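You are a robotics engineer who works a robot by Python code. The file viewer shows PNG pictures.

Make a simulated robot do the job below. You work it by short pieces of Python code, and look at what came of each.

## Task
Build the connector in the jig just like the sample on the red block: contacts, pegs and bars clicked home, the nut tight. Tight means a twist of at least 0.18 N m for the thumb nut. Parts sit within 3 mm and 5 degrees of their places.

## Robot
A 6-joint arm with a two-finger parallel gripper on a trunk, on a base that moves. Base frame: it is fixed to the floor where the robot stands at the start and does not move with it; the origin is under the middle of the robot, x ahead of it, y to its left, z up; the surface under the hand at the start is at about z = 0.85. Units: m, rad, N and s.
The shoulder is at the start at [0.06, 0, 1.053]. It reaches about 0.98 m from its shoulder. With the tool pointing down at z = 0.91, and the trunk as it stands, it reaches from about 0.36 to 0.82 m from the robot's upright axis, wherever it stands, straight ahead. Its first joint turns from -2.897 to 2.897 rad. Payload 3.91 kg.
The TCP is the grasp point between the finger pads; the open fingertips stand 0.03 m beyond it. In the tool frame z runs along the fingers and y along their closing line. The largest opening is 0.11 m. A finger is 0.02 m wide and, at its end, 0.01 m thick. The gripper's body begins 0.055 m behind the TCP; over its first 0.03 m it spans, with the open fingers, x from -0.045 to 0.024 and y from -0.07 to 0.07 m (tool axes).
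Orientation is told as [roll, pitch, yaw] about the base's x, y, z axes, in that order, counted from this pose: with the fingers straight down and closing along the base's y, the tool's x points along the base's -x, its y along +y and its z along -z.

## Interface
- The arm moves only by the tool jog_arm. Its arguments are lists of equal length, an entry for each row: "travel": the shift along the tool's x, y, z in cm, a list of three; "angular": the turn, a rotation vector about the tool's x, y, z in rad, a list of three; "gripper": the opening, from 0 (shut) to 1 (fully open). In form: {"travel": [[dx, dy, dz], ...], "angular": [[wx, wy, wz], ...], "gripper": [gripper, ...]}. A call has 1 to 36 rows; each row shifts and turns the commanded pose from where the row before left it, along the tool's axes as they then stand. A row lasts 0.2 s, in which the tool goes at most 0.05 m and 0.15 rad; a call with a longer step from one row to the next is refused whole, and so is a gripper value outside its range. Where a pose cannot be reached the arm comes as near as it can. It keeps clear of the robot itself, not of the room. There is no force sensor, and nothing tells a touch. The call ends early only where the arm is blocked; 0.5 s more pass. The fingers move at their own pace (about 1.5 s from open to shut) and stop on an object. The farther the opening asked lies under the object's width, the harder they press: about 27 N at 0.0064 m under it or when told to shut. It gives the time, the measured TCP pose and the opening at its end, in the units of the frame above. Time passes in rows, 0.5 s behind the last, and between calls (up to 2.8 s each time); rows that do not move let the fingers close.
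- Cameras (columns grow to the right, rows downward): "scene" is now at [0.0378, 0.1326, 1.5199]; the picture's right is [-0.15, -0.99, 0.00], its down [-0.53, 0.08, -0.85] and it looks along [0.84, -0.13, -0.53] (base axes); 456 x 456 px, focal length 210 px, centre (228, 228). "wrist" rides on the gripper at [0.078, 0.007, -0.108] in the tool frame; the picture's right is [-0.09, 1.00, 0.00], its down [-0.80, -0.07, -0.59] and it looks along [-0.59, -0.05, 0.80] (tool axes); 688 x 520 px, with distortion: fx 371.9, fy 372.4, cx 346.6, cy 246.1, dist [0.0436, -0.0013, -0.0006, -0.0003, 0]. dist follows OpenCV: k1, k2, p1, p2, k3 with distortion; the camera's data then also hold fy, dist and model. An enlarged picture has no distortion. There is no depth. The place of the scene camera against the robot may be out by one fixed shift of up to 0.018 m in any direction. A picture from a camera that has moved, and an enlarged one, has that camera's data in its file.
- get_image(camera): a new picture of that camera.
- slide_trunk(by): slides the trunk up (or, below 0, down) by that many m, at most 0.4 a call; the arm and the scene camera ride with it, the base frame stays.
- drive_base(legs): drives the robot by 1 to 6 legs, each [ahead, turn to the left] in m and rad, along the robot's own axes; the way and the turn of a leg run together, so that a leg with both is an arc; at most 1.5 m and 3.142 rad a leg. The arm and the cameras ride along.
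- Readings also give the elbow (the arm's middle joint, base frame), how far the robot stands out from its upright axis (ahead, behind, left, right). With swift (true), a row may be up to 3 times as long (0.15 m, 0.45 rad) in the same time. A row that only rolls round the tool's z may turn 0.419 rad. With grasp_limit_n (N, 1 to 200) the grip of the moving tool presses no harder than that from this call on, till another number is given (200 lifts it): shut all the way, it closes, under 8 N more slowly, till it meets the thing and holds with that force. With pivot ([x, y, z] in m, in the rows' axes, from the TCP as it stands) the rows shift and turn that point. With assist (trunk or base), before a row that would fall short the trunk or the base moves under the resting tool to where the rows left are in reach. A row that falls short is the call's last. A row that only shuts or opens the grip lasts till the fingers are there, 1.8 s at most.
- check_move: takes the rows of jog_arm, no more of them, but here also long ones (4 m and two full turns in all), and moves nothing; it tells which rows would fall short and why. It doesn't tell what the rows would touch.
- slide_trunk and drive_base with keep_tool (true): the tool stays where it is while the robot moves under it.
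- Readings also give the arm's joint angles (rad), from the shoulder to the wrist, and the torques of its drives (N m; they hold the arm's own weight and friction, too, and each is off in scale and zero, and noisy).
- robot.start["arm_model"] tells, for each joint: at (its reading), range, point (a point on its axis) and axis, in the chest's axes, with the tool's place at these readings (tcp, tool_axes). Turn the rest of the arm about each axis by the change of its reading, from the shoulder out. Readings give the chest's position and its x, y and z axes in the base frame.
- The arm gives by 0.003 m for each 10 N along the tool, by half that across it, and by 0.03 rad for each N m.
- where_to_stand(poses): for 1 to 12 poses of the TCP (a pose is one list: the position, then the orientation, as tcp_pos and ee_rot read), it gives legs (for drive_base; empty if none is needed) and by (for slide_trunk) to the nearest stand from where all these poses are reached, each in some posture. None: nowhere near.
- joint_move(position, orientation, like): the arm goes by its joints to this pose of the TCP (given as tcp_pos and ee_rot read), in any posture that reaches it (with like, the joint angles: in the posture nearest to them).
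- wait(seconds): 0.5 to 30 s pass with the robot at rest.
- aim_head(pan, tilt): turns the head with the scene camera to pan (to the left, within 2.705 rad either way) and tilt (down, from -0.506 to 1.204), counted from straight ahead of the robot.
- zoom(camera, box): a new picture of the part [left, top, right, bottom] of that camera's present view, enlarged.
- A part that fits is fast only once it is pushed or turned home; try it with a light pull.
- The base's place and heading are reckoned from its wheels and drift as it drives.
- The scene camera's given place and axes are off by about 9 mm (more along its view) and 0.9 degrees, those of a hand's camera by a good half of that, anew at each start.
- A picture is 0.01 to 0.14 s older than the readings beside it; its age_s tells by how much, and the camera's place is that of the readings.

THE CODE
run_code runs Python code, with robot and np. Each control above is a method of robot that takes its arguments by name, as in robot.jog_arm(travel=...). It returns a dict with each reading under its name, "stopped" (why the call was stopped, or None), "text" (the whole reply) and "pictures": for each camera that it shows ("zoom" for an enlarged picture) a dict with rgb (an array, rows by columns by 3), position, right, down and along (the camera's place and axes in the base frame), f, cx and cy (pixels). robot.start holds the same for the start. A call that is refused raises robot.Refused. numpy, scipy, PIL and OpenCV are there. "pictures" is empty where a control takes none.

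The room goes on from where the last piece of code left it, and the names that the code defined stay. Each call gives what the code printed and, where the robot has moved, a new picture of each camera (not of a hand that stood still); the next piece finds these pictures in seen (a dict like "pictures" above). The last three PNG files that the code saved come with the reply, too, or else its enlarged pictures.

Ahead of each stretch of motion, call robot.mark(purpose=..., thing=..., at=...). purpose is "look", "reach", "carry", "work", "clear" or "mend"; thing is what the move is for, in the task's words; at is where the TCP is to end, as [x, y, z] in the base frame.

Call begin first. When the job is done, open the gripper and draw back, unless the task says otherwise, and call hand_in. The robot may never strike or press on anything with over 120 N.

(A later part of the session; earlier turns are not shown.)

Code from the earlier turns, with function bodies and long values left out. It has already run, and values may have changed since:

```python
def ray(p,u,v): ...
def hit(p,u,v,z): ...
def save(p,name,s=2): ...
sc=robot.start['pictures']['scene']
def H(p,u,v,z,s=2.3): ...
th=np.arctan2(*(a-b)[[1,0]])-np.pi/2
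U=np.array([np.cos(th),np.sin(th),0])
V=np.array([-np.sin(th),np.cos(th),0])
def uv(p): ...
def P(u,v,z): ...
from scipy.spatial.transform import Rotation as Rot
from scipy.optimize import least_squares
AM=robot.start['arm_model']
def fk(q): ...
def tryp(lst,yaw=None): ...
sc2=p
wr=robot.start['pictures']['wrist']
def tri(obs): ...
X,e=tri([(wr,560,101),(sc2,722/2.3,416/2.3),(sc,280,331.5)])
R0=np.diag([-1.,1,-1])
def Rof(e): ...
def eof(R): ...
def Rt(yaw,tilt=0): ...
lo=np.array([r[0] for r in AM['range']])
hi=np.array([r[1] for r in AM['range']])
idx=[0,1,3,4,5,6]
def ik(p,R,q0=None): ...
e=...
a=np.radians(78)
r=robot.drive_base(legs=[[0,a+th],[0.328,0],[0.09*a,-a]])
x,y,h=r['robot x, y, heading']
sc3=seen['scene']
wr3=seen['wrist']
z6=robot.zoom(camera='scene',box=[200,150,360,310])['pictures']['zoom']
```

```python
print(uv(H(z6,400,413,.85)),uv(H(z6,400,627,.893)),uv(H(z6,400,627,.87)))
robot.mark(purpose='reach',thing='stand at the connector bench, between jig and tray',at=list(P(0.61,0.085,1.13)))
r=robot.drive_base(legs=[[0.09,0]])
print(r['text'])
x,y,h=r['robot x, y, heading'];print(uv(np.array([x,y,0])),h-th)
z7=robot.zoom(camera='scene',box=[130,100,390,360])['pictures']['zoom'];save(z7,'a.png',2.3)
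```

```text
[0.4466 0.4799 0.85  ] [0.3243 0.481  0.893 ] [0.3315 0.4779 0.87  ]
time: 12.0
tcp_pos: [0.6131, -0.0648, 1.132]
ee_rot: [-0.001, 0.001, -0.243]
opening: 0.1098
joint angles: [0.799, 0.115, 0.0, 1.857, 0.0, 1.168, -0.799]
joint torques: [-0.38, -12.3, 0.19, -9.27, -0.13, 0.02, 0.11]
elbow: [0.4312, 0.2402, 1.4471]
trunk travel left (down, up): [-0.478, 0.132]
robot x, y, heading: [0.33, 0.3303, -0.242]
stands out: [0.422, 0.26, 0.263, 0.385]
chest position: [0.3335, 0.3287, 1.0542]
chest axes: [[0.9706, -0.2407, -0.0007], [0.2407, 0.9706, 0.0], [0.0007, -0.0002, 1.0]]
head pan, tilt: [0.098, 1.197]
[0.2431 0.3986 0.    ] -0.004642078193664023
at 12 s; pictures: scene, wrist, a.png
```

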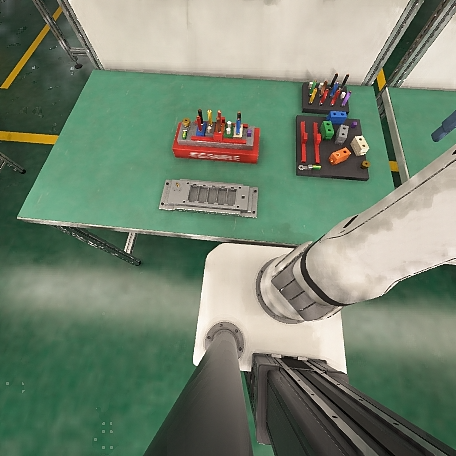

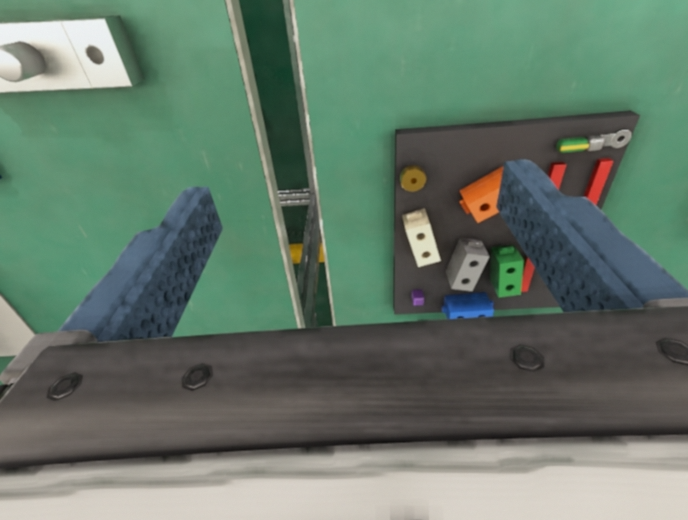

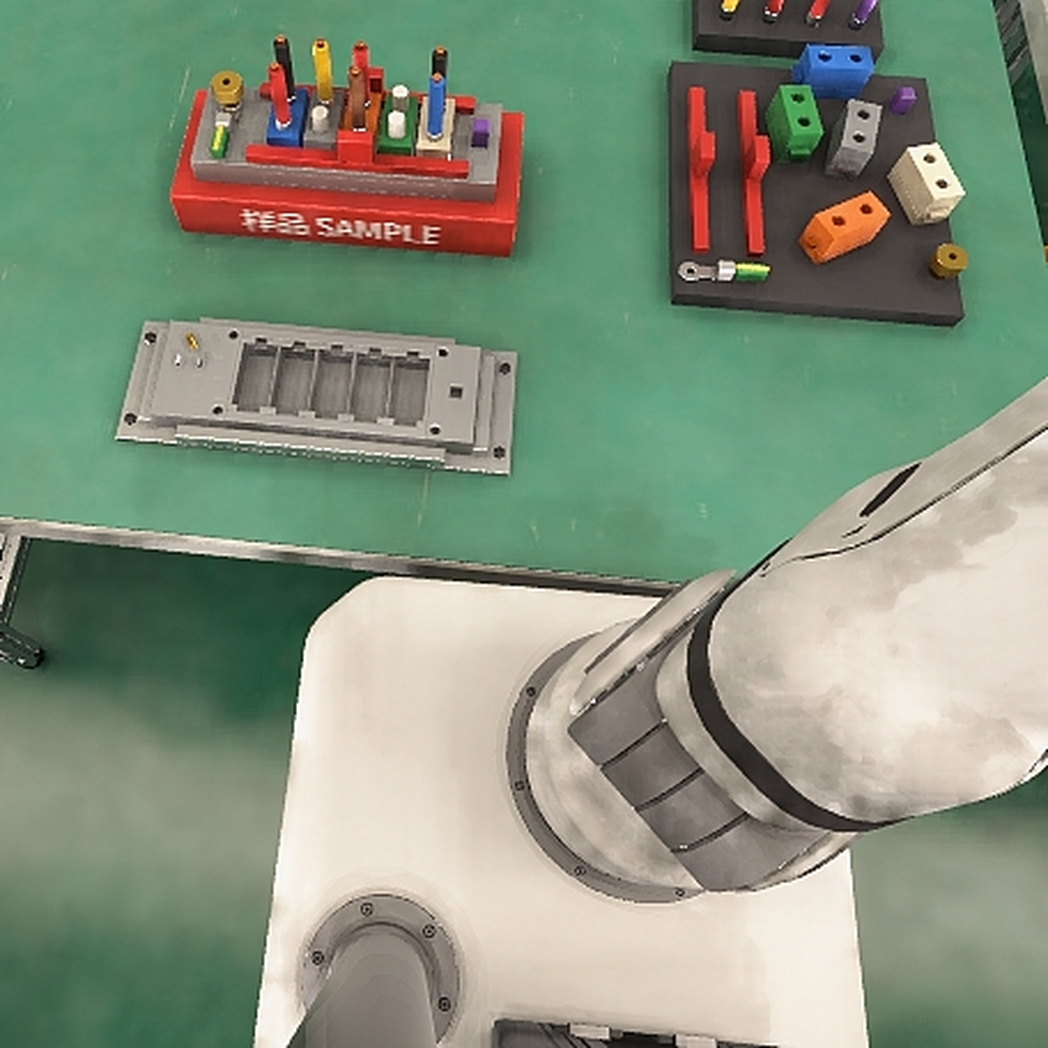

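```python
sc4=seen['scene'];wr4=seen['wrist'];last=r
zs=robot.zoom(camera='scene',box=[168,98,264,170])['pictures']['zoom'];save(zs,'a.png',2.3)
zt=robot.zoom(camera='scene',box=[285,100,375,190])['pictures']['zoom'];save(zt,'b.png',2.3)
r=robot.zoom(camera='wrist',box=[380,150,552,322]);print(r['text']);zw=r['pictures']['zoom'];print(zw['rgb'].shape,{a:b for a,b in zw.items() if a!='rgb'});save(zw,'c.png',1.6)
print({a:b for a,b in wr4.items() if a!='rgb'})
r=robot.zoom(camera='wrist',box=[0,0,172,130]);zw=r['pictures']['zoom'];print(zw['rgb'].shape,{a:b for a,b in zw.items() if a!='rgb'})
import time
```

```text
3.01 times; it has an f, cx and cy of its own
(516, 688, 3) {'position': array([ 0.5396, -0.0407,  1.2386]), 'right': array([3.259e-01, 9.454e-01, 3.000e-04]), 'down': array([ 0.7613, -0.2625,  0.5929]), 'along': array([ 0.5606, -0.193 , -0.8053]), 'f': 1120.2, 'cx': -11.7, 'cy': 287.9, 'age_s': 0.092}
{'position': array([ 0.5396, -0.0407,  1.2386]), 'right': array([3.259e-01, 9.454e-01, 3.000e-04]), 'down': array([ 0.7613, -0.2625,  0.5929]), 'along': array([ 0.5606, -0.193 , -0.8053]), 'f': 371.9, 'cx': 346.6, 'cy': 246.1, 'fy': 372.4, 'dist': array([ 0.0436, -0.0013, -0.0006, -0.0003,  0.    ]), 'model': 'radial', 'age_s': 0.092}
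(516, 688, 3) {'position': array([ 0.5396, -0.0407,  1.2386]), 'right': array([3.259e-01, 9.454e-01, 3.000e-04]), 'down': array([ 0.7613, -0.2625,  0.5929]), 'along': array([ 0.5606, -0.193 , -0.8053]), 'f': 1503.3, 'cx': 1361.3, 'cy': 966.1, 'age_s': 0.092}
at 12 s; pictures: a.png, b.png, c.png
```

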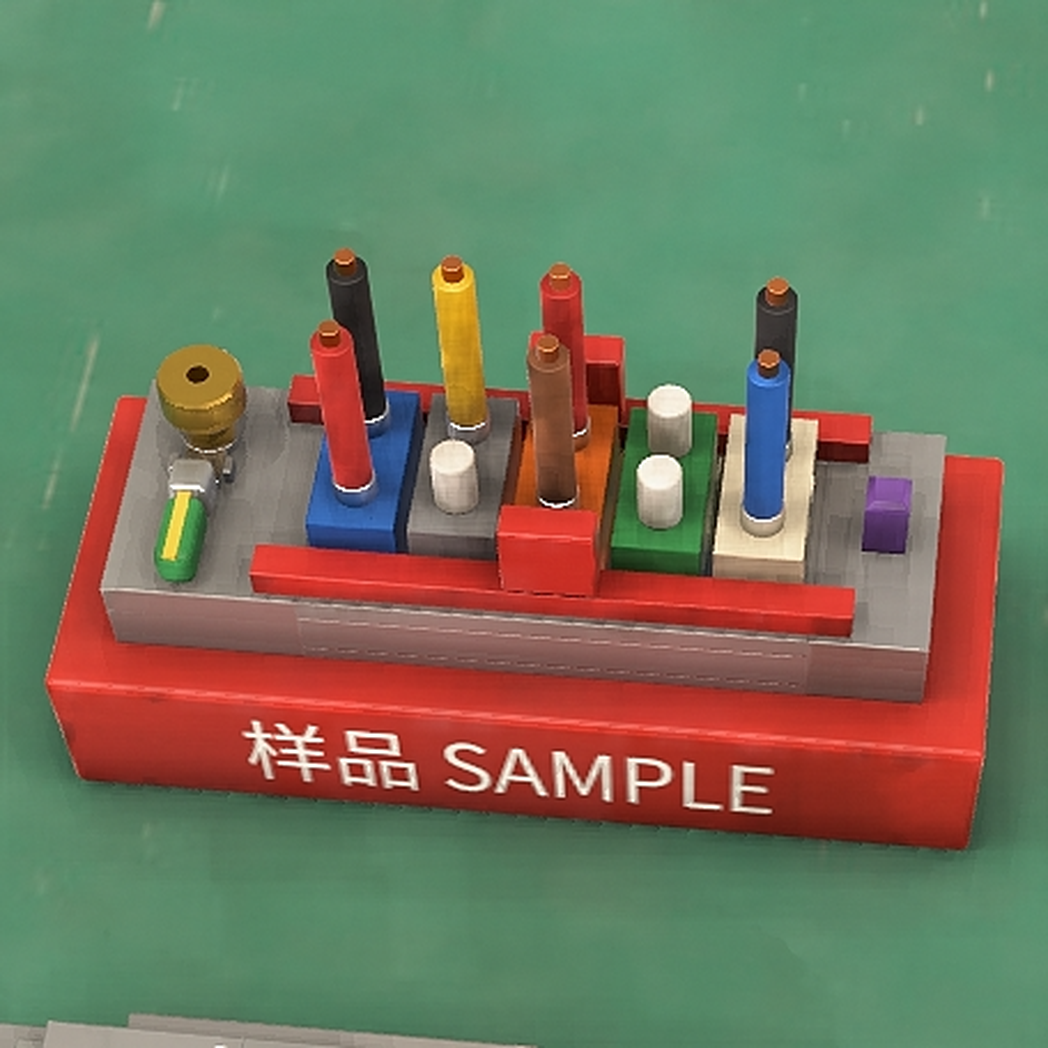

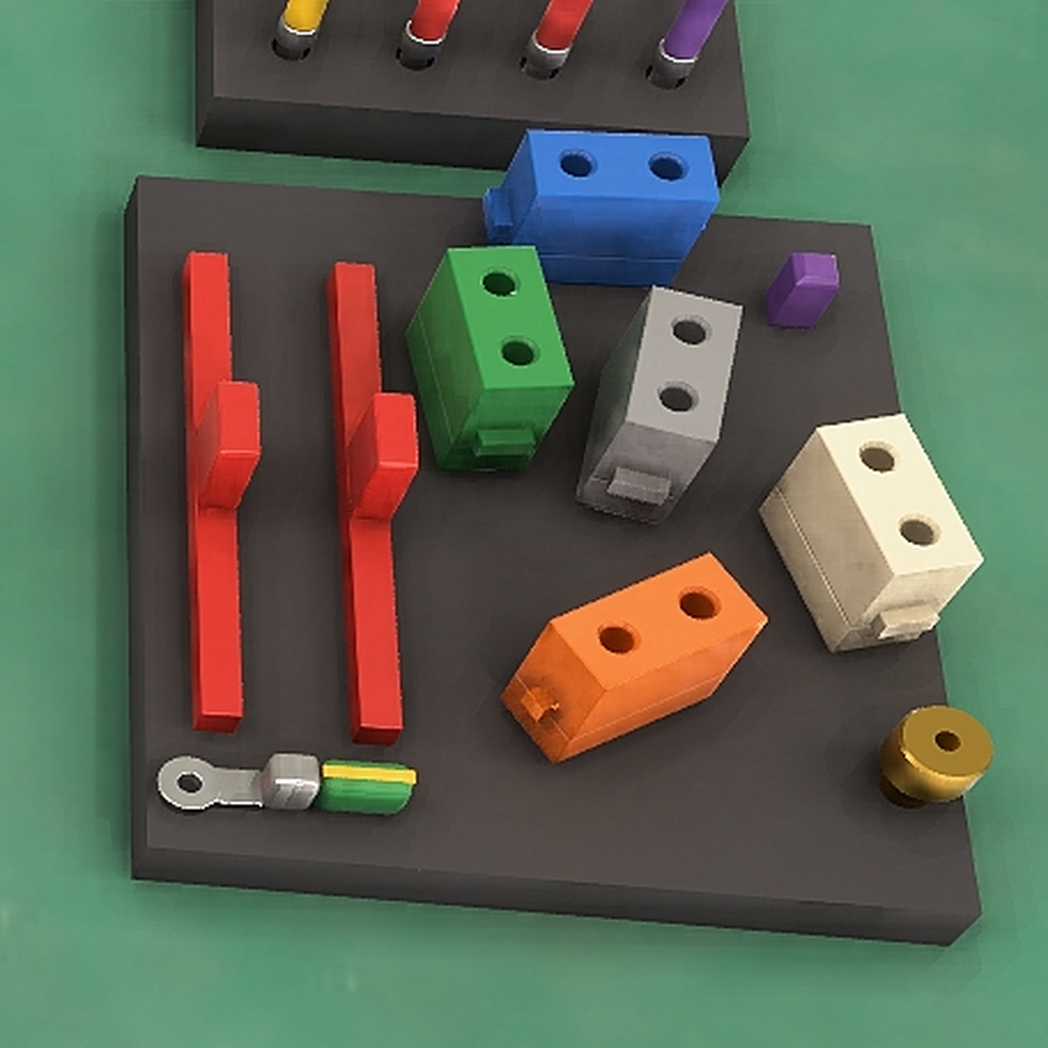

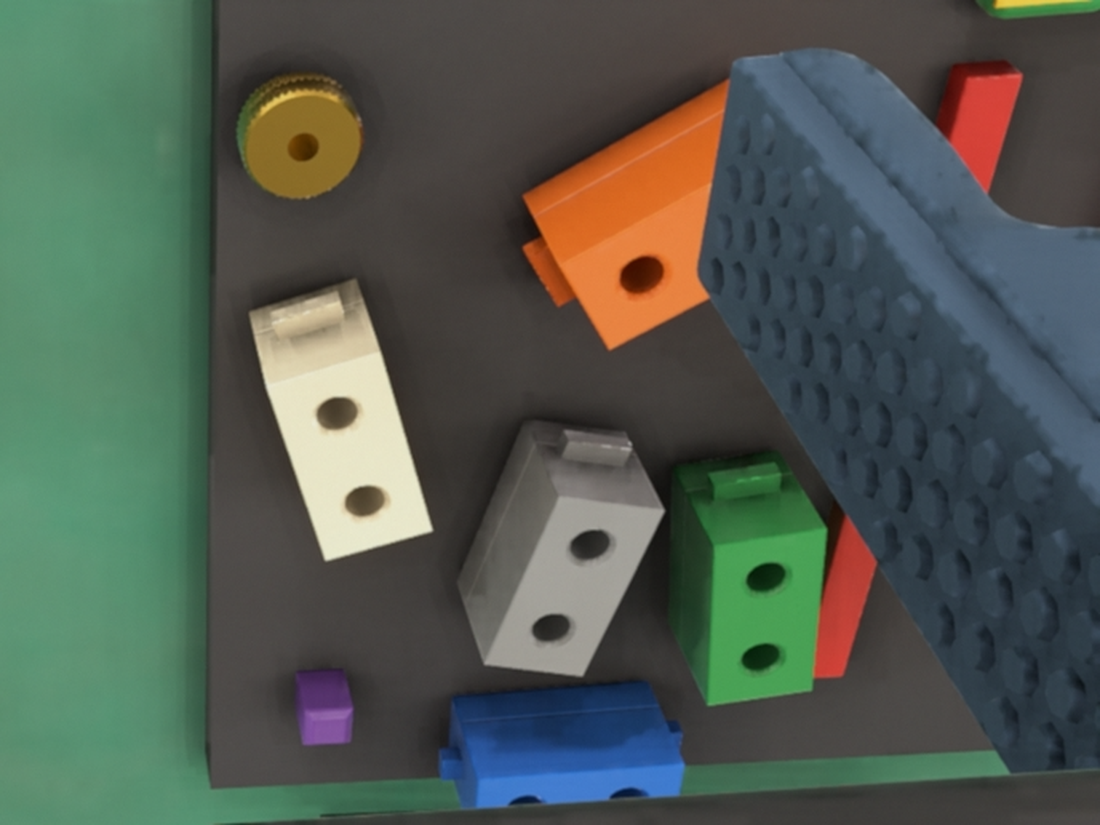

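```python
src=r'''
import numpy as np, cv2, time, pickle
from PIL import Image, ImageDraw
from scipy.spatial.transform import Rotation as Rot, Slerp
from scipy.optimize import least_squares
from scipy import ndimage as ndi
# bench frame (u,v,z): B maps bench -> base
B=np.c_[U,V,[0,0,1]]
def nrm(R):
    a,s,b=np.linalg.svd(R);return a@b
def camR(p): return nrm(np.c_[p['right'],p['down'],p['along']])
MF=1488.;MCX=1380.;MCY=980.;MW=2740;MH=1400
def mosaic():
    acc=np.zeros((MH,MW,3),np.float32);w=np.zeros((MH,MW),np.float32)
    for y0 in (0,112,224):
        for x0 in (0,168,336,504):
            p=robot.zoom(camera='wrist',box=[x0,y0,x0+184,y0+138])['pictures']['zoom']
            s=MF/p['f'];M=np.array([[s,0,MCX-.5+s*(.5-p['cx'])],[0,s,MCY-.5+s*(.5-p['cy'])]])
            h_,w_=p['rgb'].shape[:2]
            m=np.minimum.outer(np.minimum(np.arange(h_),np.arange(h_)[::-1]),np.minimum(np.arange(w_),np.arange(w_)[::-1])).astype(np.float32)
            m=np.clip(m-2,0,40)
            mm=cv2.warpAffine(m,M,(MW,MH));acc+=cv2.warpAffine(p['rgb'].astype(np.float32),M,(MW,MH),flags=cv2.INTER_CUBIC)*mm[...,None];w+=mm
    return np.clip(acc/np.maximum(w,1e-6)[...,None],0,255).astype(np.uint8),p
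def shot(name):
    im,p=mosaic()
    s=dict(name=name,im=im,Rc=B.T@camR(p),pc=B.T@np.array(p['position']),p=B.T@np.array(last['tcp_pos']),Re=B.T@Rof(last['ee_rot']),q=np.array(last['joint angles']),op=last['opening'],chest=B.T@np.array(last['chest position']))
    s['R']=s['Rc']@RC0.T
    SH[name]=s;return s
'''
open('lib1.py','w').write(src);exec(src)
SH={}
RC0=Rof([0,0,0]).T@camR(wr)
# average nominal mount from the three readings
Rs=[Rof(e).T@camR(p) for e,p in [([0,0,-.001],wr),([-.001,0,-.236],wr3),([-.001,.001,-.243],wr4)]]
RC0=nrm(sum(Rs));print([Rot.from_matrix(RC0.T@R).as_rotvec().round(4) for R in Rs]);print(RC0)
for e,t,p in [([0,0,-.001],[0.3659, -0.3146, 1.1305],wr),([-.001,0,-.236],[0.528, -0.04, 1.1312],wr3),([-.001,.001,-.243],[0.6131, -0.0648, 1.132],wr4)]:
    print(Rof(e).T@(p['position']-np.array(t)))
t0=time.time();s=shot('s0');print(time.time()-t0)
save(s['im'],'a.png',.55)
```

```text
[array([ 0.0001,  0.001 , -0.0012]), array([-0.0008, -0.0009, -0.0007]), array([ 0.0006, -0.0001,  0.0019])]
[[-8.72371013e-02 -8.01301102e-01 -5.91866734e-01]
 [ 9.96187542e-01 -7.03280232e-02 -5.16173476e-02]
 [-2.63779860e-04 -5.94113215e-01  8.04381388e-01]]
[ 0.07710716  0.0071229  -0.108     ]
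[ 0.07744346  0.00543836 -0.10790549]
[ 0.077246    0.00560018 -0.10652846]
12.089263677597046
at 12 s; pictures: a.png
```

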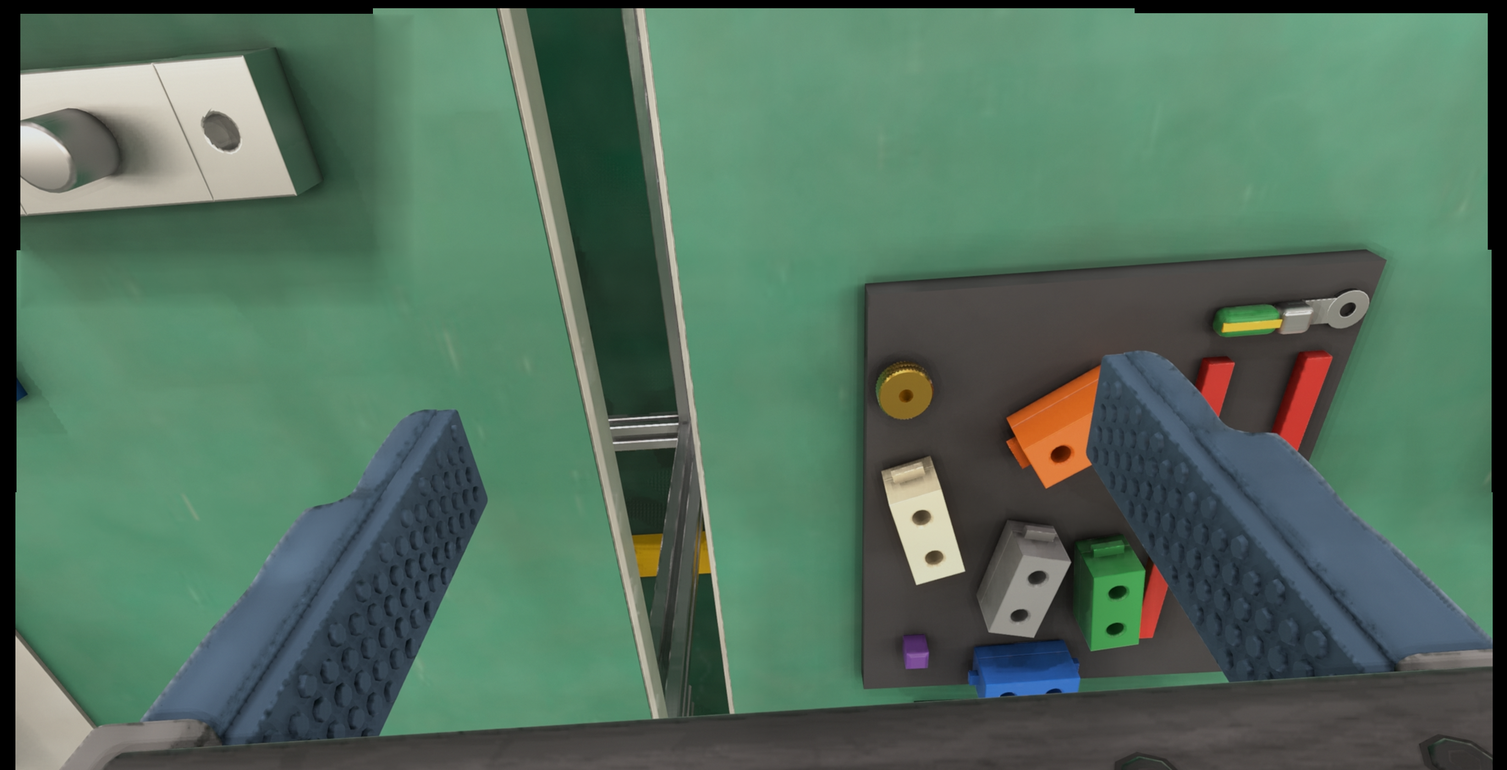

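```python
src=r'''
CMD={}
LOG=[]
def meas(r=None):
    r=r or last
    return B.T@np.array(r['tcp_pos']),B.T@Rof(r['ee_rot'])
def rv(R): return Rot.from_matrix(R).as_rotvec()
def ex(w): return Rot.from_rotvec(w).as_matrix()
def plan(wps,g=None,v=0.04,w=0.13,gwin=(0,1),smooth=2,nmin=2,start=None):
    """wps: list of (p,R[,speed]); returns dense list of (p,R,g). speeds in m per row."""
    p0,R0_,g0=start or (CMD['p'],CMD['R'],CMD['g'])
    ps=[p0];Rs=[R0_];T=[0.]
    for wp in wps:
        p=np.array(wp[0],float);R=wp[1] if len(wp)>1 and wp[1] is not None else Rs[-1];vv=wp[2] if len(wp)>2 else v
        a=rv(Rs[-1].T@R);d=max(np.linalg.norm(p-ps[-1])/vv,np.linalg.norm(a)/w,1e-6)
        ps.append(p);Rs.append(R);T.append(T[-1]+d)
    T=np.array(T);ps=np.array(ps)
    sl=Slerp(T,Rot.from_matrix(np.array(Rs)))
    n=max(int(np.ceil(T[-1]+smooth-1e-6)),nmin);k=T[-1]/(n-smooth) if n>smooth else None
    out=[]
    for i in range(1,n+1):
        tt=np.clip((i-np.linspace(0,smooth,21))*k,0,T[-1]) if k else np.array([T[-1]*i/n])
        p=np.array([np.interp(tt,T,ps[:,j]).mean() for j in range(3)])
        R=sl(tt).mean().as_matrix()
        gg=g0 if g is None else g0+(g-g0)*np.clip((i/n-gwin[0])/max(gwin[1]-gwin[0],1e-6),0,1)
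        out.append((p,R,gg))
    out[-1]=(ps[-1],Rs[-1],out[-1][2])
    return out
def rows(tr):
    p,R=CMD['p'],CMD['R'];a=[];b=[];c=[]
    for p1,R1,g in tr:
        a.append((R.T@(p1-p)*100).tolist());b.append(rv(R.T@R1).tolist());c.append(float(np.clip(g/0.11,0,1)));p,R=p1,R1
    return dict(travel=a,angular=b,gripper=c)
def run(tr,quiet=False,**kw):
    global last
    for i in range(0,len(tr),36):
        t=tr[i:i+36];r=robot.jog_arm(**rows(t),**kw);last=r
        CMD['p'],CMD['R'],CMD['g']=t[-1]
        p,R=meas()
        LOG.append(dict(t=r['time'],cp=CMD['p'],cR=CMD['R'],p=p,R=R,q=r['joint angles'],tau=r['joint torques'],op=r['opening']))
        if not quiet or r['stopped']: print('t',r['time'],'p',p.round(4),'err mm',((p-CMD['p'])*1e3).round(1),'mrad',(rv(R@CMD['R'].T)*1e3).round(0),'op',r['opening'],'q',r['joint angles'],'tau',r['joint torques'])
        if r['stopped']:
            print('STOPPED',r['stopped'],r['text']);raise RuntimeError('stopped')
    return r
def go(wps,g=None,kw={},**k): return run(plan(wps,g,**k),**kw)
def grip(g,n=1,**kw): return run([(CMD['p'],CMD['R'],g)]*n,**kw)
def chk(tr):
    print(robot.check_move(**rows(tr[:36]))['text'])
def mark(purpose,thing,p): robot.mark(purpose=purpose,thing=thing,at=[float(x) for x in B@np.array(p)])
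def show(s,name='a.png',box=None,sc=None,gain=1):
    im=s['im'] if isinstance(s,dict) else s
    if box is None: box=(0,0,MW,MH);sc=sc or .5
    x0,y0,x1,y1=[int(b) for b in box];x0=max(x0,0);y0=max(y0,0);c=im[y0:y1,x0:x1]
    if gain!=1: c=(255*(c/255.)**(1/gain)).astype(np.uint8)
    sc=sc or min(1100/c.shape[1],900/c.shape[0]);save(np.ascontiguousarray(c),name,sc);print(name,'origin',x0,y0,'scale',round(sc,3))
'''
open('lib2.py','w').write(src);exec(src)
CMD['p'],CMD['R']=meas();CMD['R']=Rt(-0.243-th+0.0005);CMD['g']=0.11
print(CMD)
tr=plan([([0.80,0.22,1.09],Rt(0))],g=0.085);print(len(tr));chk(tr)
mark('reach','blue module',[0.80,0.22,1.09])
run(tr);s=shot('s1');show(s)
```

```text
{'p': array([0.61114705, 0.08117837, 1.132     ]), 'R': array([[-0.99998678,  0.00514206,  0.        ],
       [ 0.00514206,  0.99998678,  0.        ],
       [ 0.        ,  0.        , -1.        ]]), 'g': 0.11}
8
every row is in reach
t 14.2 p [0.7988 0.219  1.0886] err mm [-1.2 -1.  -1.4] mrad [-5.  3. -3.] op 0.0852 q [0.339, 0.351, 0.0, 1.656, -0.005, 1.136, -0.34] tau [-0.16, -16.63, 0.14, -8.89, -0.04, -0.07, -0.03]
a.png origin 0 0 scale 0.5
at 14 s; pictures: scene, wrist, a.png
```

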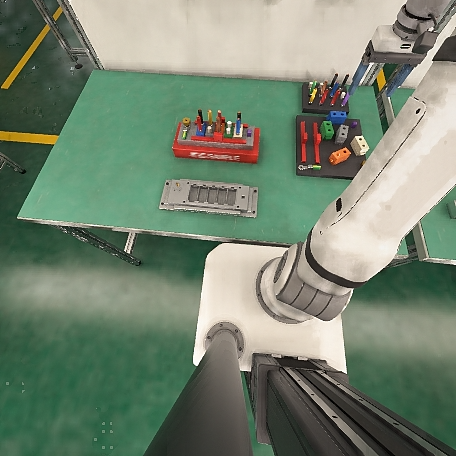

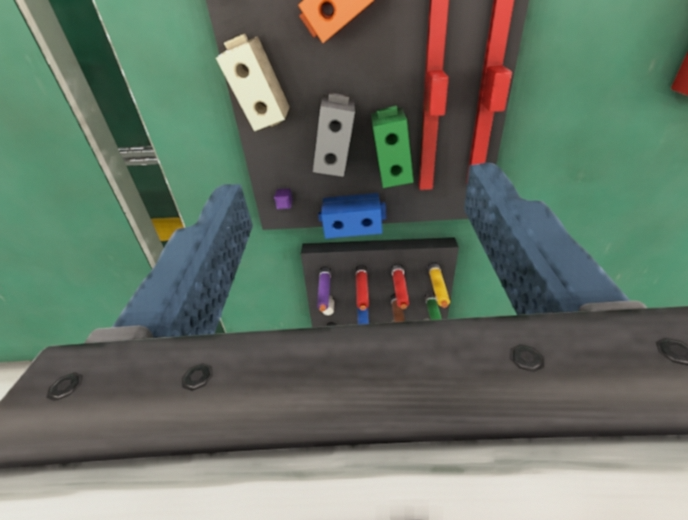

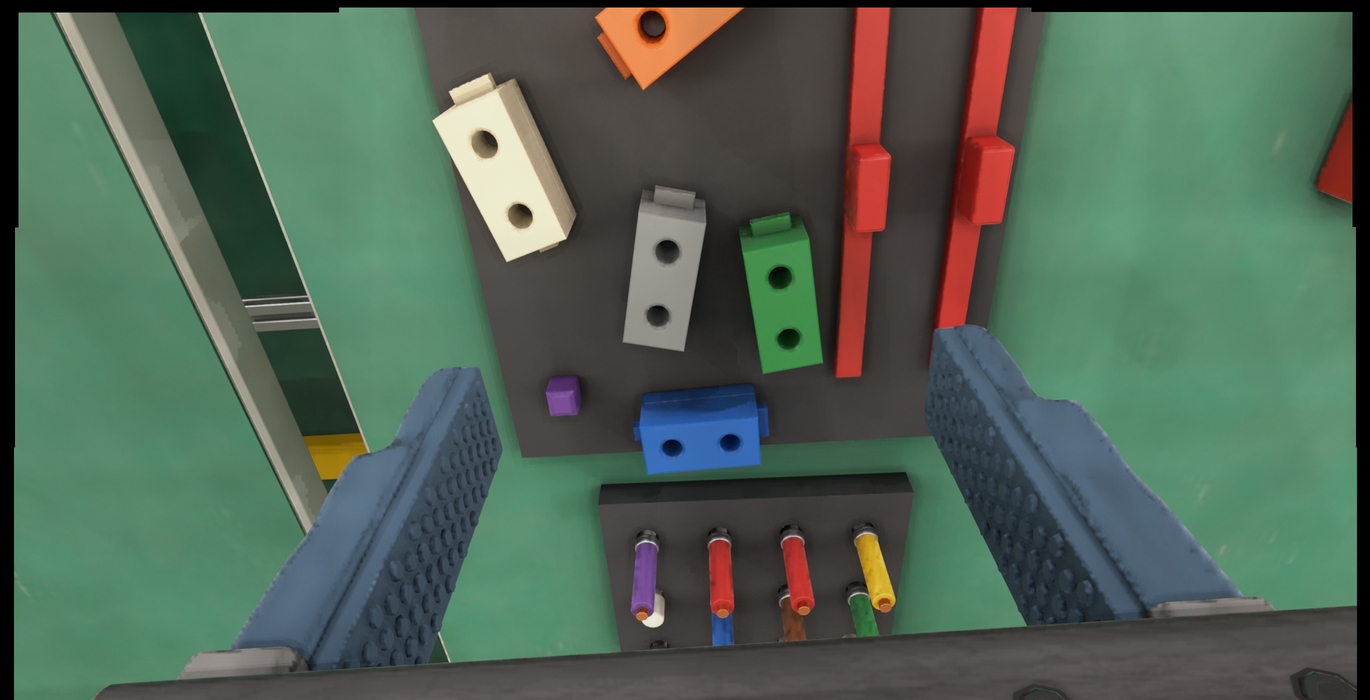

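```python
src=r'''
HE=dict(t=np.zeros(3),r=np.zeros(3),f=np.zeros(1))   # hand-eye correction, tool axes
TC0=np.array([0.0775,0.0065,-0.1078])
def cam(s,X=None):
    X=X or {}
    t=X.get('he_t',HE['t']);r=X.get('he_r',HE['r']);f=X.get('he_f',HE['f'])[0]
    R=s['R'];p=s['pc']-R@TC0
    d=X.get('d_'+s['name'],s.get('d'))
    if d is not None: p=p+d[:3];R=ex(d[3:])@R
    return p+R@(TC0+t),R@ex(r)@RC0,MF*(1+f)
def tool(s,X=None):
    X=X or {}
    R=s['R'];p=s['pc']-R@TC0
    d=X.get('d_'+s['name'],s.get('d'))
    if d is not None: p=p+d[:3];R=ex(d[3:])@R
    return p,R
def proj(s,Pts,X=None):
    o,R,f=cam(s,X);c=(np.atleast_2d(Pts)-o)@R
    return np.c_[c[:,0]/c[:,2]*f+MCX-.5,c[:,1]/c[:,2]*f+MCY-.5]
def sray(s,u,v):
    o,R,f=cam(s);return o,R@np.array([(u+.5-MCX)/f,(v+.5-MCY)/f,1])
def shit(s,u,v,z):
    o,d=sray(s,u,v);return o+d*(z-o[2])/d[2]
def stri(obs):
    A=np.zeros((3,3));b=np.zeros(3)
    for s,u,v in obs:
        o,d=sray(s,u,v);d=d/np.linalg.norm(d);M=np.eye(3)-np.outer(d,d);A+=M;b+=M@o
    X=np.linalg.solve(A,b)
    return X.round(4),[float(np.linalg.norm(proj(s,X)[0]-[u,v]).round(1)) for s,u,v in obs]
def tray_(u,v,axis,val):
    o=TC0+HE['t'];d=ex(HE['r'])@RC0@np.array([(u+.5-MCX)/MF/(1+HE['f'][0]),(v+.5-MCY)/MF/(1+HE['f'][0]),1])
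    return o+d*(val-o[axis])/d[axis]
'''
open('lib3.py','w').write(src);exec(src)
s0,s1=SH['s0'],SH['s1']
for n,a,b in [('c1',(921,517),(484,143)),('c2',(934,557),(520,216)),('g1',(1038,577),(667,251)),('g2',(1019,615),(657,315)),('gr1',(1118,592),(780,277)),('gr2',(1115,628),(789,338)),('o',(1060,453),(652,25)),('tray',(864,688),(522,457)),('cc1',(917,584),(507,261)),('cc2',(964,571),(566,238)),('bar',(1153,637),(861,375))]:
    print(n,stri([(s0,a[0]/.55,a[1]/.55),(s1,b[0]/.5,b[1]/.5)]))
print(s1['p'],tool(s1)[0],(rv(s1['R']@s1['Re'].T)*1e3).round(1))
for u,v in [(1103,356),(1087,453),(1145,352)]: print(tray_(u/.55,v/.55,1,.055).round(4))
for u,v in [(457,410),(487,497)]: print(tray_(u/.55,v/.55,1,-.055).round(4))
for u,v in [(934,329),(925,420)]: print(tray_(u/.5,v/.5,1,.0426).round(4))
for u,v in [(478,367),(502,447)]: print(tray_(u/.5,v/.5,1,-.0426).round(4))
show(s1,'a.png',(1060,340,1760,1000))
```

```text
c1 (array([0.7733, 0.1455, 0.9048]), [1.4, 2.1])
c2 (array([0.8   , 0.1527, 0.9041]), [2.2, 3.3])
g1 (array([0.8185, 0.2075, 0.9041]), [2.2, 3.2])
g2 (array([0.845 , 0.2004, 0.9036]), [1.7, 2.5])
gr1 (array([0.8335, 0.2517, 0.9033]), [1.3, 1.9])
gr2 (array([0.8612, 0.2551, 0.9018]), [1.1, 1.6])
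o (array([0.7429, 0.2103, 0.9038]), [0.1, 0.2])
tray (array([0.9307, 0.1176, 0.8704]), [3.1, 4.2])
cc1 (array([0.8162, 0.144 , 0.9055]), [2.4, 3.6])
cc2 (array([0.8099, 0.1686, 0.9049]), [1.0, 1.5])
bar (array([0.8953, 0.2916, 0.8766]), [1.1, 1.5])
[0.79880946 0.2189677  1.0886    ] [0.79943405 0.21906739 1.08887653] [-0.   0.3 -1. ]
[0.0206 0.055  0.0108]
[0.0034 0.055  0.0105]
[ 0.0273  0.055  -0.0029]
[ 0.0121 -0.055   0.0276]
[-0.0073 -0.055   0.0277]
[0.0219 0.0426 0.0081]
[0.0047 0.0426 0.0072]
[ 0.0115 -0.0426  0.0292]
[-0.0085 -0.0426  0.0299]
a.png origin 1060 340 scale 1.364
at 14 s; pictures: a.png
```

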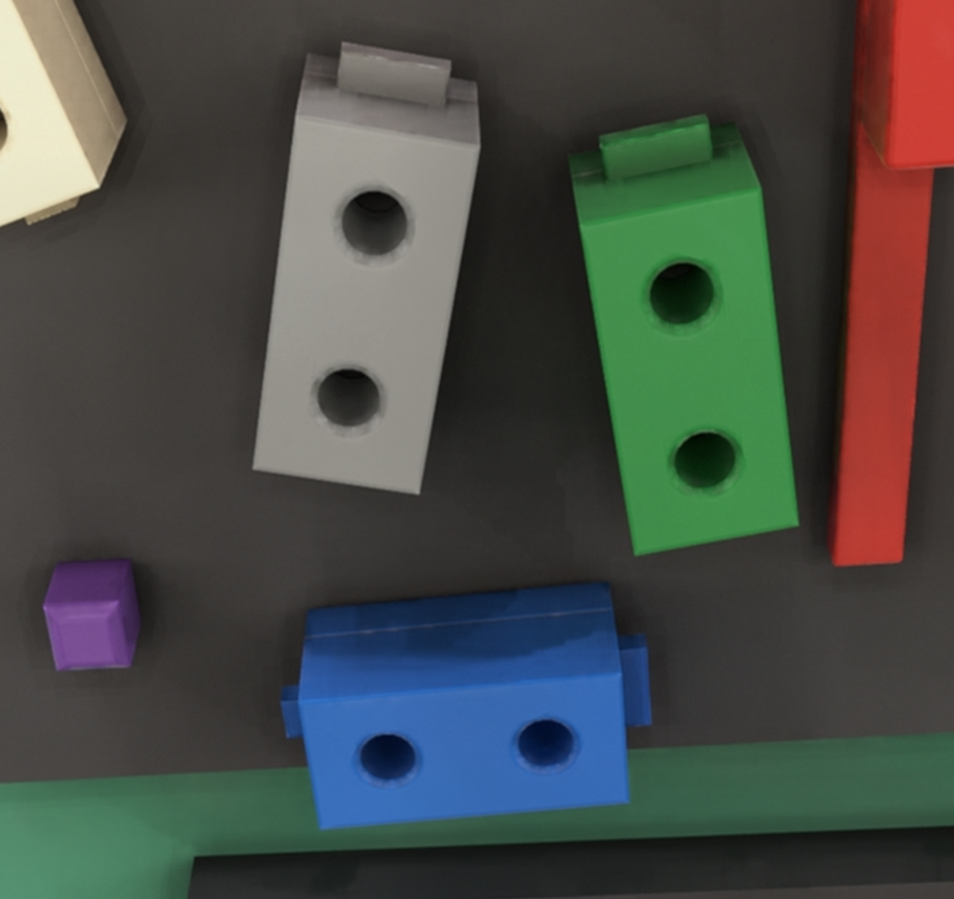

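```python
src=r'''
X={};PR={}
def par(n,v,s):
    X[n]=np.array(v,float).ravel();PR[n]=(X[n].copy(),np.ones_like(X[n])*np.array(s,float))
def Rz(a): c,s=np.cos(a),np.sin(a);return np.array([[c,-s,0],[s,c,0],[0,0,1.]])
def seg(a,b,n=8,m=.1):
    a=np.array(a,float);b=np.array(b,float);t=np.linspace(m,1-m,n)[:,None];return a+(b-a)*t,np.tile((b-a)/np.linalg.norm(b-a),(n,1))
def circ(c,r,n=16,a0=0,a1=2*np.pi):
    a=np.linspace(a0,a1,n,endpoint=False);return np.array(c)+r*np.c_[np.cos(a),np.sin(a),0*a],np.c_[-np.sin(a),np.cos(a),0*a]
def rect(x0,x1,y0,y1,z,nx=8,ny=8,m=.1):
    return [seg((x0,y0,z),(x1,y0,z),nx,m),seg((x0,y1,z),(x1,y1,z),nx,m),seg((x0,y0,z),(x0,y1,z),ny,m),seg((x1,y0,z),(x1,y1,z),ny,m)]
def verts(x0,x1,y0,y1,z0,z1,n=5): return [seg((x,y,z0),(x,y,z1),n,.15) for x in(x0,x1) for y in(y0,y1)]
def sil(c,r,z0,z1,o,n=8,r1=None):
    d=np.array(o[:2])-np.array(c[:2]);D=np.linalg.norm(d);a=np.arctan2(d[1],d[0]);b=np.arccos(min(r/D,1))
    return [seg((c[0]+r*np.cos(a+k*b),c[1]+r*np.sin(a+k*b),z0),(c[0]+r*np.cos(a+k*b),c[1]+r*np.sin(a+k*b),z1),n,.05) for k in(-1,1)]
class Ob:
    """pose(X,s)->(p,R); geo(X,o_local)->curves; solids(X)->[('b',lo,hi)|('c',centre,r,z0,z1)]"""
    def __init__(s,name,pose,geo,solids,pars): s.name,s.pose,s.geo,s.solids,s.pars=name,pose,geo,solids,pars
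    def pts(o,X,s):
        p,R=o.pose(X,s);c=o.geo(X,R.T@(cam(s,X)[0]-p))
        if not c: return np.zeros((0,3)),np.zeros((0,3))
        return np.vstack([a for a,b in c])@R.T+p,np.vstack([b for a,b in c])@R.T
def hidden(s,Pts,obs,X,shrink=.0004):
    o=cam(s,X)[0];h=np.zeros(len(Pts),bool)
    for ob in obs:
        p,R=ob.pose(X,s);ol=R.T@(o-p);d=(Pts-p)@R-ol;d[np.abs(d)<1e-9]=1e-9
        for so in ob.solids(X):
            if so[0]=='b':
                t0=(np.array(so[1])+shrink-ol)/d;t1=(np.array(so[2])-shrink-ol)/d
                a=np.minimum(t0,t1).max(1);b=np.maximum(t0,t1).min(1)
            else:
                _,c,r,z0,z1=so;e=ol[:2]-np.array(c[:2]);A=(d[:,:2]**2).sum(1);Bq=d[:,:2]@e;C=e@e-(r-shrink)**2;D=Bq**2-A*C
                sq=np.sqrt(np.maximum(D,0));ta=(z0+shrink-ol[2])/d[:,2];tb=(z1-shrink-ol[2])/d[:,2]
                a=np.maximum((-Bq-sq)/A,np.minimum(ta,tb));b=np.where(D>0,np.minimum((-Bq+sq)/A,np.maximum(ta,tb)),-1)
            h|=(a<b)&(a<1)&(b>0)
    return h
def fsol(op): 
    o=op/2
    L=[]
    for k in(-1,1):
        for (z0,z1,t,w) in[(0.008,.0315,.0115,.0112),(-.06,0.012,.018,.0125)]:
            y0,y1=sorted((k*(o-.0006),k*(o+t)));L.append(('b',(-w,y0,z0),(w,y1,z1)))
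    return L
def fingocc(s): return Ob('fo',lambda X,s:tool(s,X),lambda X,o:[],lambda X:fsol(s['op']),[])
def search(s,uv_,n,rng,pol=None):
    if 'g' not in s: s['g']=np.sqrt(s['im'].astype(np.float32)/255)
    g=s['g'];t=np.c_[-n[:,1],n[:,0]];k=np.arange(-rng-4,rng+4.1,.5);j=np.arange(-3,3.1,1.5)
    Q=uv_[:,None,None,:]+k[None,:,None,None]*n[:,None,None,:]+j[None,None,:,None]*t[:,None,None,:]
    mx=Q[...,0].reshape(len(uv_),-1).astype(np.float32);my=Q[...,1].reshape(len(uv_),-1).astype(np.float32)
    pr=cv2.remap(g,mx,my,cv2.INTER_LINEAR).reshape(len(uv_),len(k),len(j),3).mean(2)
    pr=ndi.gaussian_filter1d(pr**2,1.6,axis=1,order=1)*2/np.maximum(ndi.gaussian_filter1d(pr,4,axis=1).mean(2,keepdims=True),.25)
    m=np.sqrt((pr**2).sum(2));pk=(m>=np.roll(m,1,1))&(m>np.roll(m,-1,1))&(np.abs(k)<=rng)
    sc=m*pk*np.exp(-.5*(k/(rng*.8))**2);i=sc.argmax(1);r=np.arange(len(i));i=np.clip(i,1,len(k)-2)
    a,b,c=m[r,i-1],m[r,i],m[r,i+1];off=np.clip(.5*(a-c)/np.minimum(a-2*b+c,-1e-9),-1,1)
    return k[i]+off*.5,np.where(sc[r,i]>0,b,0)
def match(s,ob,occ,rng,thr=.018):
    Pts,T=ob.pts(X,s)
    if len(Pts)==0: return None
    a=proj(s,Pts,X);b=proj(s,Pts+T*1e-4,X);t=b-a;tl=np.linalg.norm(t,axis=1);t/=np.maximum(tl,1e-9)[:,None];n=np.c_[-t[:,1],t[:,0]]
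    dep=(Pts-cam(s,X)[0])@cam(s,X)[1][:,2]
    ok=(dep>.03)&(a[:,0]>55)&(a[:,0]<2700)&(a[:,1]>35)&(a[:,1]<1362-a[:,0]*.0595)&(tl>.25*1e-4*MF/dep)
    ok&=~hidden(s,Pts,occ,X)
    if ob.name!='fing': ok&=~hidden(s,Pts,[fingocc(s)],X,0)
    i=np.where(ok)[0]
    if len(i)==0: return None
    d,q=search(s,a[i],n[i],rng);k=q>thr
    if k.sum()==0: return None
    return dict(s=s,ob=ob,i=i[k],m=(a[i]+n[i]*d[:,None])[k],n=n[i][k],w=np.clip(q[k]/.06,.3,1))
def resid(b,X): return ((proj(b['s'],b['ob'].pts(X,b['s'])[0][b['i']],X)-b['m'])*b['n']).sum(1)
def fit(scn,free,rngs=(25,12,6,4,3),sig=1.,verbose=True,extra=None):
    """scn: list of (shot,[objects to fit],[more occluders])"""
    off={};N=0
    for f in free: off[f]=N;N+=len(X[f])
    for rng in rngs:
        bl=[b for sc in scn for ob in sc[1] for b in [match(sc[0],ob,list(sc[1])+list(sc[2] if len(sc)>2 else []),rng)] if b]
        for it in range(3):
            A=np.zeros((N,N));g=np.zeros(N);c=max(rng/4,.9)
            for b in bl:
                r=resid(b,X);dep=[f for f in free if f in b['ob'].pars or f.startswith('he_') or f=='d_'+b['s']['name']]
                J=[];ix=[]
                for f in dep:
                    for k in range(len(X[f])):
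                        X[f][k]+=1e-6;J.append((resid(b,X)-r)/1e-6);X[f][k]-=1e-6;ix.append(off[f]+k)
                b['r']=r
                if not J: continue
                J=np.array(J).T;w=b['w']/(1+(r/c)**2)/(sig*max(1,rng/6))**2*getattr(b['ob'],'wt',1)
                A[np.ix_(ix,ix)]+=J.T@(J*w[:,None]);g[ix]+=J.T@(w*r)
            if extra:
                r=extra(X);J=[]
                for f in free:
                    for k in range(len(X[f])):
                        X[f][k]+=1e-6;J.append((extra(X)-r)/1e-6);X[f][k]-=1e-6
                J=np.array(J).T;A+=J.T@J;g+=J.T@r
            for f in free:
                sl=slice(off[f],off[f]+len(X[f]));m,s_=PR[f];A[sl,sl]+=np.diag(1/s_**2);g[sl]+=(X[f]-m)/s_**2
            dx=-np.linalg.solve(A,g)
            for f in free: X[f]+=dx[off[f]:off[f]+len(X[f])]
    C=np.sqrt(np.diag(np.linalg.inv(A)))
    for f in free:
        if f.startswith('d_'): SH[f[2:]]['d']=X[f]
        if f.startswith('he_'): HE[f[3:]]=X[f]
        if verbose and (verbose==True or not f.startswith('d_')): print(f,(X[f]*1e3).round(2).tolist(),'+-',(C[off[f]:off[f]+len(X[f])]*1e3).round(2).tolist())
    if verbose: print(' '.join('%s/%s:%d,%.2f'%(b['s']['name'],b['ob'].name,len(b['r']),np.median(np.abs(b['r']))) for b in bl))
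    return bl
def draw(s,obs,name='a.png',box=None,occ=(),pad=60,gain=1,maxs=(1100,850),ret=False):
    Q=[]
    for ob in obs:
        Pts,T=ob.pts(X,s)
        if len(Pts)==0: continue
        h=hidden(s,Pts,list(obs)+list(occ),X);Q.append(proj(s,Pts[~h],X))
    Q=np.vstack(Q)
    if box is None: box=(max(Q[:,0].min()-pad,0),max(Q[:,1].min()-pad,0),min(Q[:,0].max()+pad,MW),min(Q[:,1].max()+pad,MH))
    x0,y0,x1,y1=[int(b) for b in box];c=s['im'][y0:y1,x0:x1];sc=min(maxs[0]/c.shape[1],maxs[1]/c.shape[0],3)
    if gain!=1: c=(255*(c/255.)**(1/gain)).astype(np.uint8)
    c=cv2.resize(c,None,fx=sc,fy=sc,interpolation=cv2.INTER_CUBIC if sc>1 else cv2.INTER_AREA)
    for q in Q: cv2.circle(c,tuple(int(v) for v in np.round(((q-[x0,y0]+.5)*sc-.5)*16)),20,(255,0,255),-1,cv2.LINE_AA,4)
    if ret: return c
    Image.fromarray(c).save(name);print(name,'origin',x0,y0,'scale',round(sc,3))
def addshot(n):
    s=shot(n);par('d_'+n,np.zeros(6),[.0005]*3+[.001]*3);s['d']=X['d_'+n];return s
# module: local x across, y along (wide ear at +y), z=0 at the top
def modgeo(X,o):
    W,L,Hh,hp,hr,hz=X['mod']
    return rect(-W/2,W/2,-L/2,L/2,0,6,12)+rect(-W/2,W/2,-L/2,L/2,-Hh,6,12)+verts(-W/2,W/2,-L/2,L/2,-Hh,0)+[circ((0,k*hp/2,-hz),hr,14) for k in(-1,1)]
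def modsol(X):
    W,L,Hh=X['mod'][:3]
    return [('b',(-W/2,-L/2,-Hh),(W/2,L/2,0)),('b',(-.009,0,-.021),(.009,L/2+.006,-.0135)),('b',(-.005,-L/2-.006,-.021),(.005,0,-.0135))]
def flat(n,zn): return lambda X,s:(np.array([X[n][0],X[n][1],X[zn][0]]),Rz(X[n][2]))
def held(n): return lambda X,s:(lambda pR:(pR[0]+pR[1]@X[n][:3],pR[1]@ex(X[n][3:])@R0))(tool(s,X))
def fingob(s):
    def geo(X,o):
        w,zt,dy=X['fg'];c=[]
        for k in(-1,1):
            y=k*(s['op']/2+dy);c+=[seg((-w/2,y,zt),(w/2,y,zt),10,.2),seg((-w/2,y,-.012),(-w/2,y,zt-.003),14)]
        return c
    return Ob('fing',lambda X,s:tool(s,X),geo,lambda X:[],['fg'])
'''
open('lib4.py','w').write(src);exec(src)
par('he_t',[0,0,0],.01);par('he_r',[0,0,0],.012);par('he_f',[0],.002)
for n in('s0','s1'): par('d_'+n,np.zeros(6),[.0005]*3+[.001]*3)
par('mod',[.025,.054,.034,.028,.004,.001],[.002,.003,.003,.002,.001,.0005]);par('zm',[.904],.02)
def initmod(n,a,b,z=None):
    a=np.array(a);b=np.array(b);c=(a+b)/2;d=a-b;par(n,[c[0],c[1],np.arctan2(d[1],d[0])-np.pi/2],[.02,.02,.3])
    return Ob(n,flat(n,'zm'),modgeo,modsol,[n,'zm','mod'])
M={}
M['cream']=initmod('cream',(0.7733, 0.1455),(0.8,0.1527));M['grey']=initmod('grey',(0.8185, 0.2075),(0.845,0.2004));M['green']=initmod('green',(0.8335, 0.2517),(0.8612, 0.2551))
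M['blue']=initmod('blue',shit(s1,731*2,442*2,.903),shit(s1,672*2,447*2,.903))
M['orange']=initmod('orange',(0.7429, 0.2103),(0.7429-.028*np.cos(.95), 0.2103+.028*np.sin(.95)))
bl=fit([(s0,list(M.values())),(s1,list(M.values()))],['he_r','d_s0','d_s1','mod','zm']+list(M),rngs=(14,10,6,4,3))
draw(s0,M.values(),'a.png');draw(s1,M.values(),'b.png')
```

```text
he_r [-5.43, -2.72, 1.94] +- [1.3, 1.59, 3.21]
d_s0 [0.05, 0.01, 0.27, 0.34, -0.42, -0.01] +- [0.49, 0.49, 0.42, 0.92, 0.89, 0.77]
d_s1 [-0.05, -0.02, -0.27, -0.3, 0.4, -0.0] +- [0.49, 0.49, 0.42, 0.92, 0.89, 0.77]
mod [26.25, 54.2, 31.5, 28.0, 4.0, 1.0] +- [0.09, 0.18, 0.14, 2.0, 1.0, 0.5]
zm [907.45] +- [1.05]
cream [787.23, 150.75, -4449.02] +- [0.79, 0.69, 3.55]
grey [832.1, 205.14, 1313.21] +- [0.91, 0.8, 3.54]
green [847.18, 253.89, -4600.13] +- [0.99, 0.89, 3.52]
blue [910.14, 214.19, 11.78] +- [1.16, 1.01, 4.38]
orange [737.18, 223.38, -2618.74] +- [0.69, 0.63, 5.16]
s0/cream:59,0.13 s0/grey:67,0.13 s0/green:34,0.30 s0/blue:42,0.39 s0/orange:20,0.24 s1/cream:58,0.20 s1/grey:54,0.15 s1/green:66,0.17 s1/blue:60,0.25 s1/orange:14,0.06
a.png origin 1543 599 scale 1.118
b.png origin 811 0 scale 0.845
at 14 s; pictures: a.png, b.png
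```

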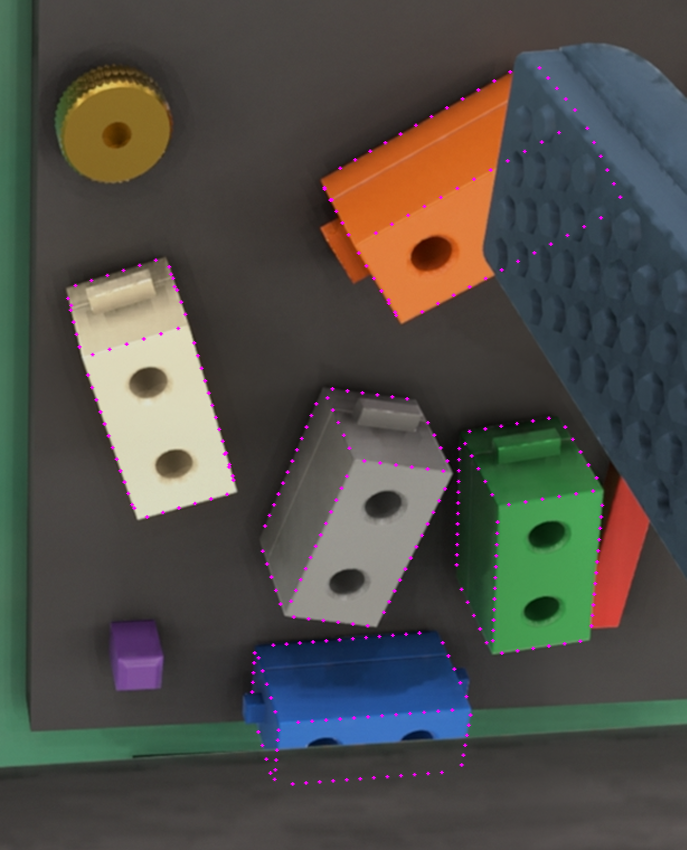

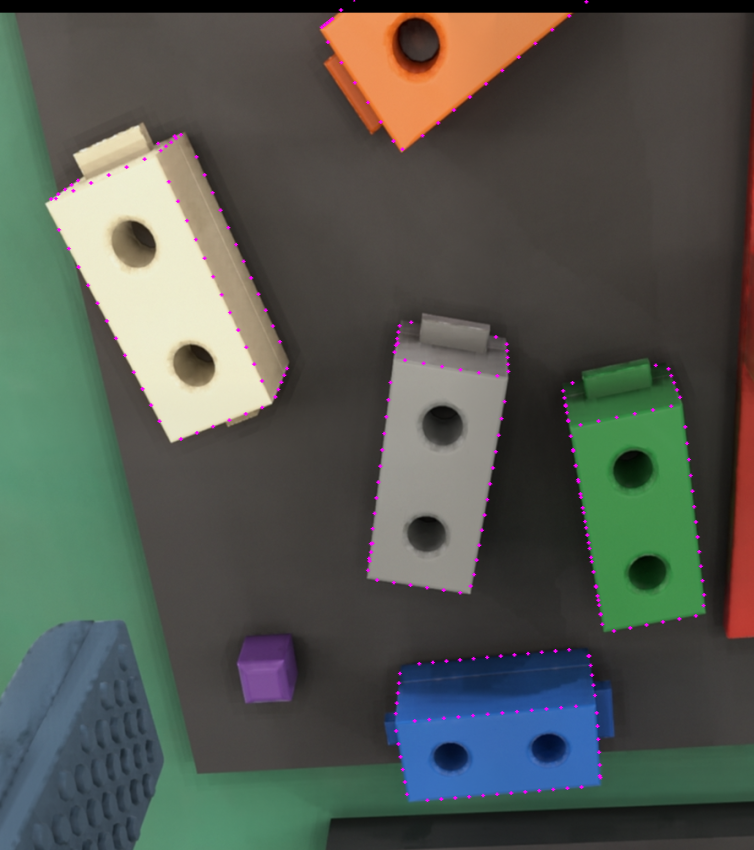

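```python
t=open('lib4.py').read().replace("h|=(a<b)&(a<1)&(b>0)","h|=(a<b)&(a<1-.0014/np.linalg.norm(d,axis=1))&(b>0)")
open('lib4.py','w').write(t);exec(t[t.index('def hidden'):t.index('def fsol')])
par('fg',[.02,.03,0],[.001,.0003,.0002])
# start from clicked finger corners
obsF=[(s0,1103/.55,356/.55,(.01,.055,.03)),(s0,1087/.55,453/.55,(-.01,.055,.03)),(s0,457/.55,410/.55,(.01,-.055,.03)),(s0,487/.55,497/.55,(-.01,-.055,.03)),
(s1,934*2,329*2,(.01,.0426,.03)),(s1,925*2,420*2,(-.01,.0426,.03)),(s1,478*2,367*2,(.01,-.0426,.03)),(s1,502*2,447*2,(-.01,-.0426,.03))]
def f(x):
    Y=dict(X);Y['he_t']=x
    return np.concatenate([proj(s,tool(s,Y)[0]+tool(s,Y)[1]@np.array(q),Y)[0]-[u,v] for s,u,v,q in obsF])
ss=least_squares(f,np.zeros(3));print(ss.x,ss.fun.round(1))
X['he_t'][:]=ss.x;HE['t']=X['he_t']
dW=tool(s1)[1]@ss.x
for n in M: X[n][:2]+=dW[:2]
X['zm']+=dW[2]
bl=fit([(s0,list(M.values())+[fingob(s0)]),(s1,list(M.values())+[fingob(s1)])],['he_r','he_t','fg','d_s0','d_s1','mod','zm']+list(M),rngs=(10,6,4,3))
draw(s0,[fingob(s0)],'a.png',box=(600,550,2400,1350),maxs=(1500,900));draw(s1,[fingob(s1)]+list(M.values()),'b.png',box=(700,550,2200,1350),maxs=(1500,900))
```

```text
[-0.00636564 -0.0042572   0.01041178] [ 0.1 -6.7 -3.1  5.  -2.  -5.2  3.4 10.4  0.3 -5.8 -2.9 -1.5  1.1 -4.6
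  3.3 10.7]
he_r [-4.64, -2.82, -0.75] +- [0.76, 1.21, 0.89]
he_t [-6.76, -4.34, 10.47] +- [0.53, 0.17, 0.37]
fg [19.93, 29.99, 0.01] +- [1.0, 0.3, 0.08]
d_s0 [0.19, -0.14, 0.35, 0.11, -0.72, 0.03] +- [0.46, 0.43, 0.4, 0.81, 0.83, 0.73]
d_s1 [-0.21, 0.14, -0.35, -0.12, 0.75, -0.24] +- [0.46, 0.43, 0.4, 0.82, 0.85, 0.74]
mod [26.21, 54.17, 31.48, 26.97, 4.6, 0.92] +- [0.09, 0.18, 0.13, 0.1, 0.02, 0.06]
zm [897.26] +- [1.08]
cream [793.85, 146.55, -4446.06] +- [0.84, 0.4, 1.8]
grey [838.53, 201.0, 1316.03] +- [0.93, 0.45, 1.78]
green [853.29, 249.69, -4598.31] +- [0.97, 0.53, 1.7]
blue [916.45, 210.24, 14.8] +- [1.14, 0.5, 2.73]
orange [743.71, 219.0, -2615.47] +- [0.75, 0.44, 3.59]
s0/cream:87,0.15 s0/grey:95,0.20 s0/green:92,0.34 s0/blue:42,0.44 s0/orange:51,0.19 s0/fing:48,0.19 s1/cream:86,0.19 s1/grey:82,0.15 s1/green:94,0.12 s1/blue:88,0.17 s1/orange:24,0.31 s1/fing:48,0.35
a.png origin 600 550 scale 0.833
b.png origin 700 550 scale 1.0
at 14 s; pictures: a.png, b.png
```

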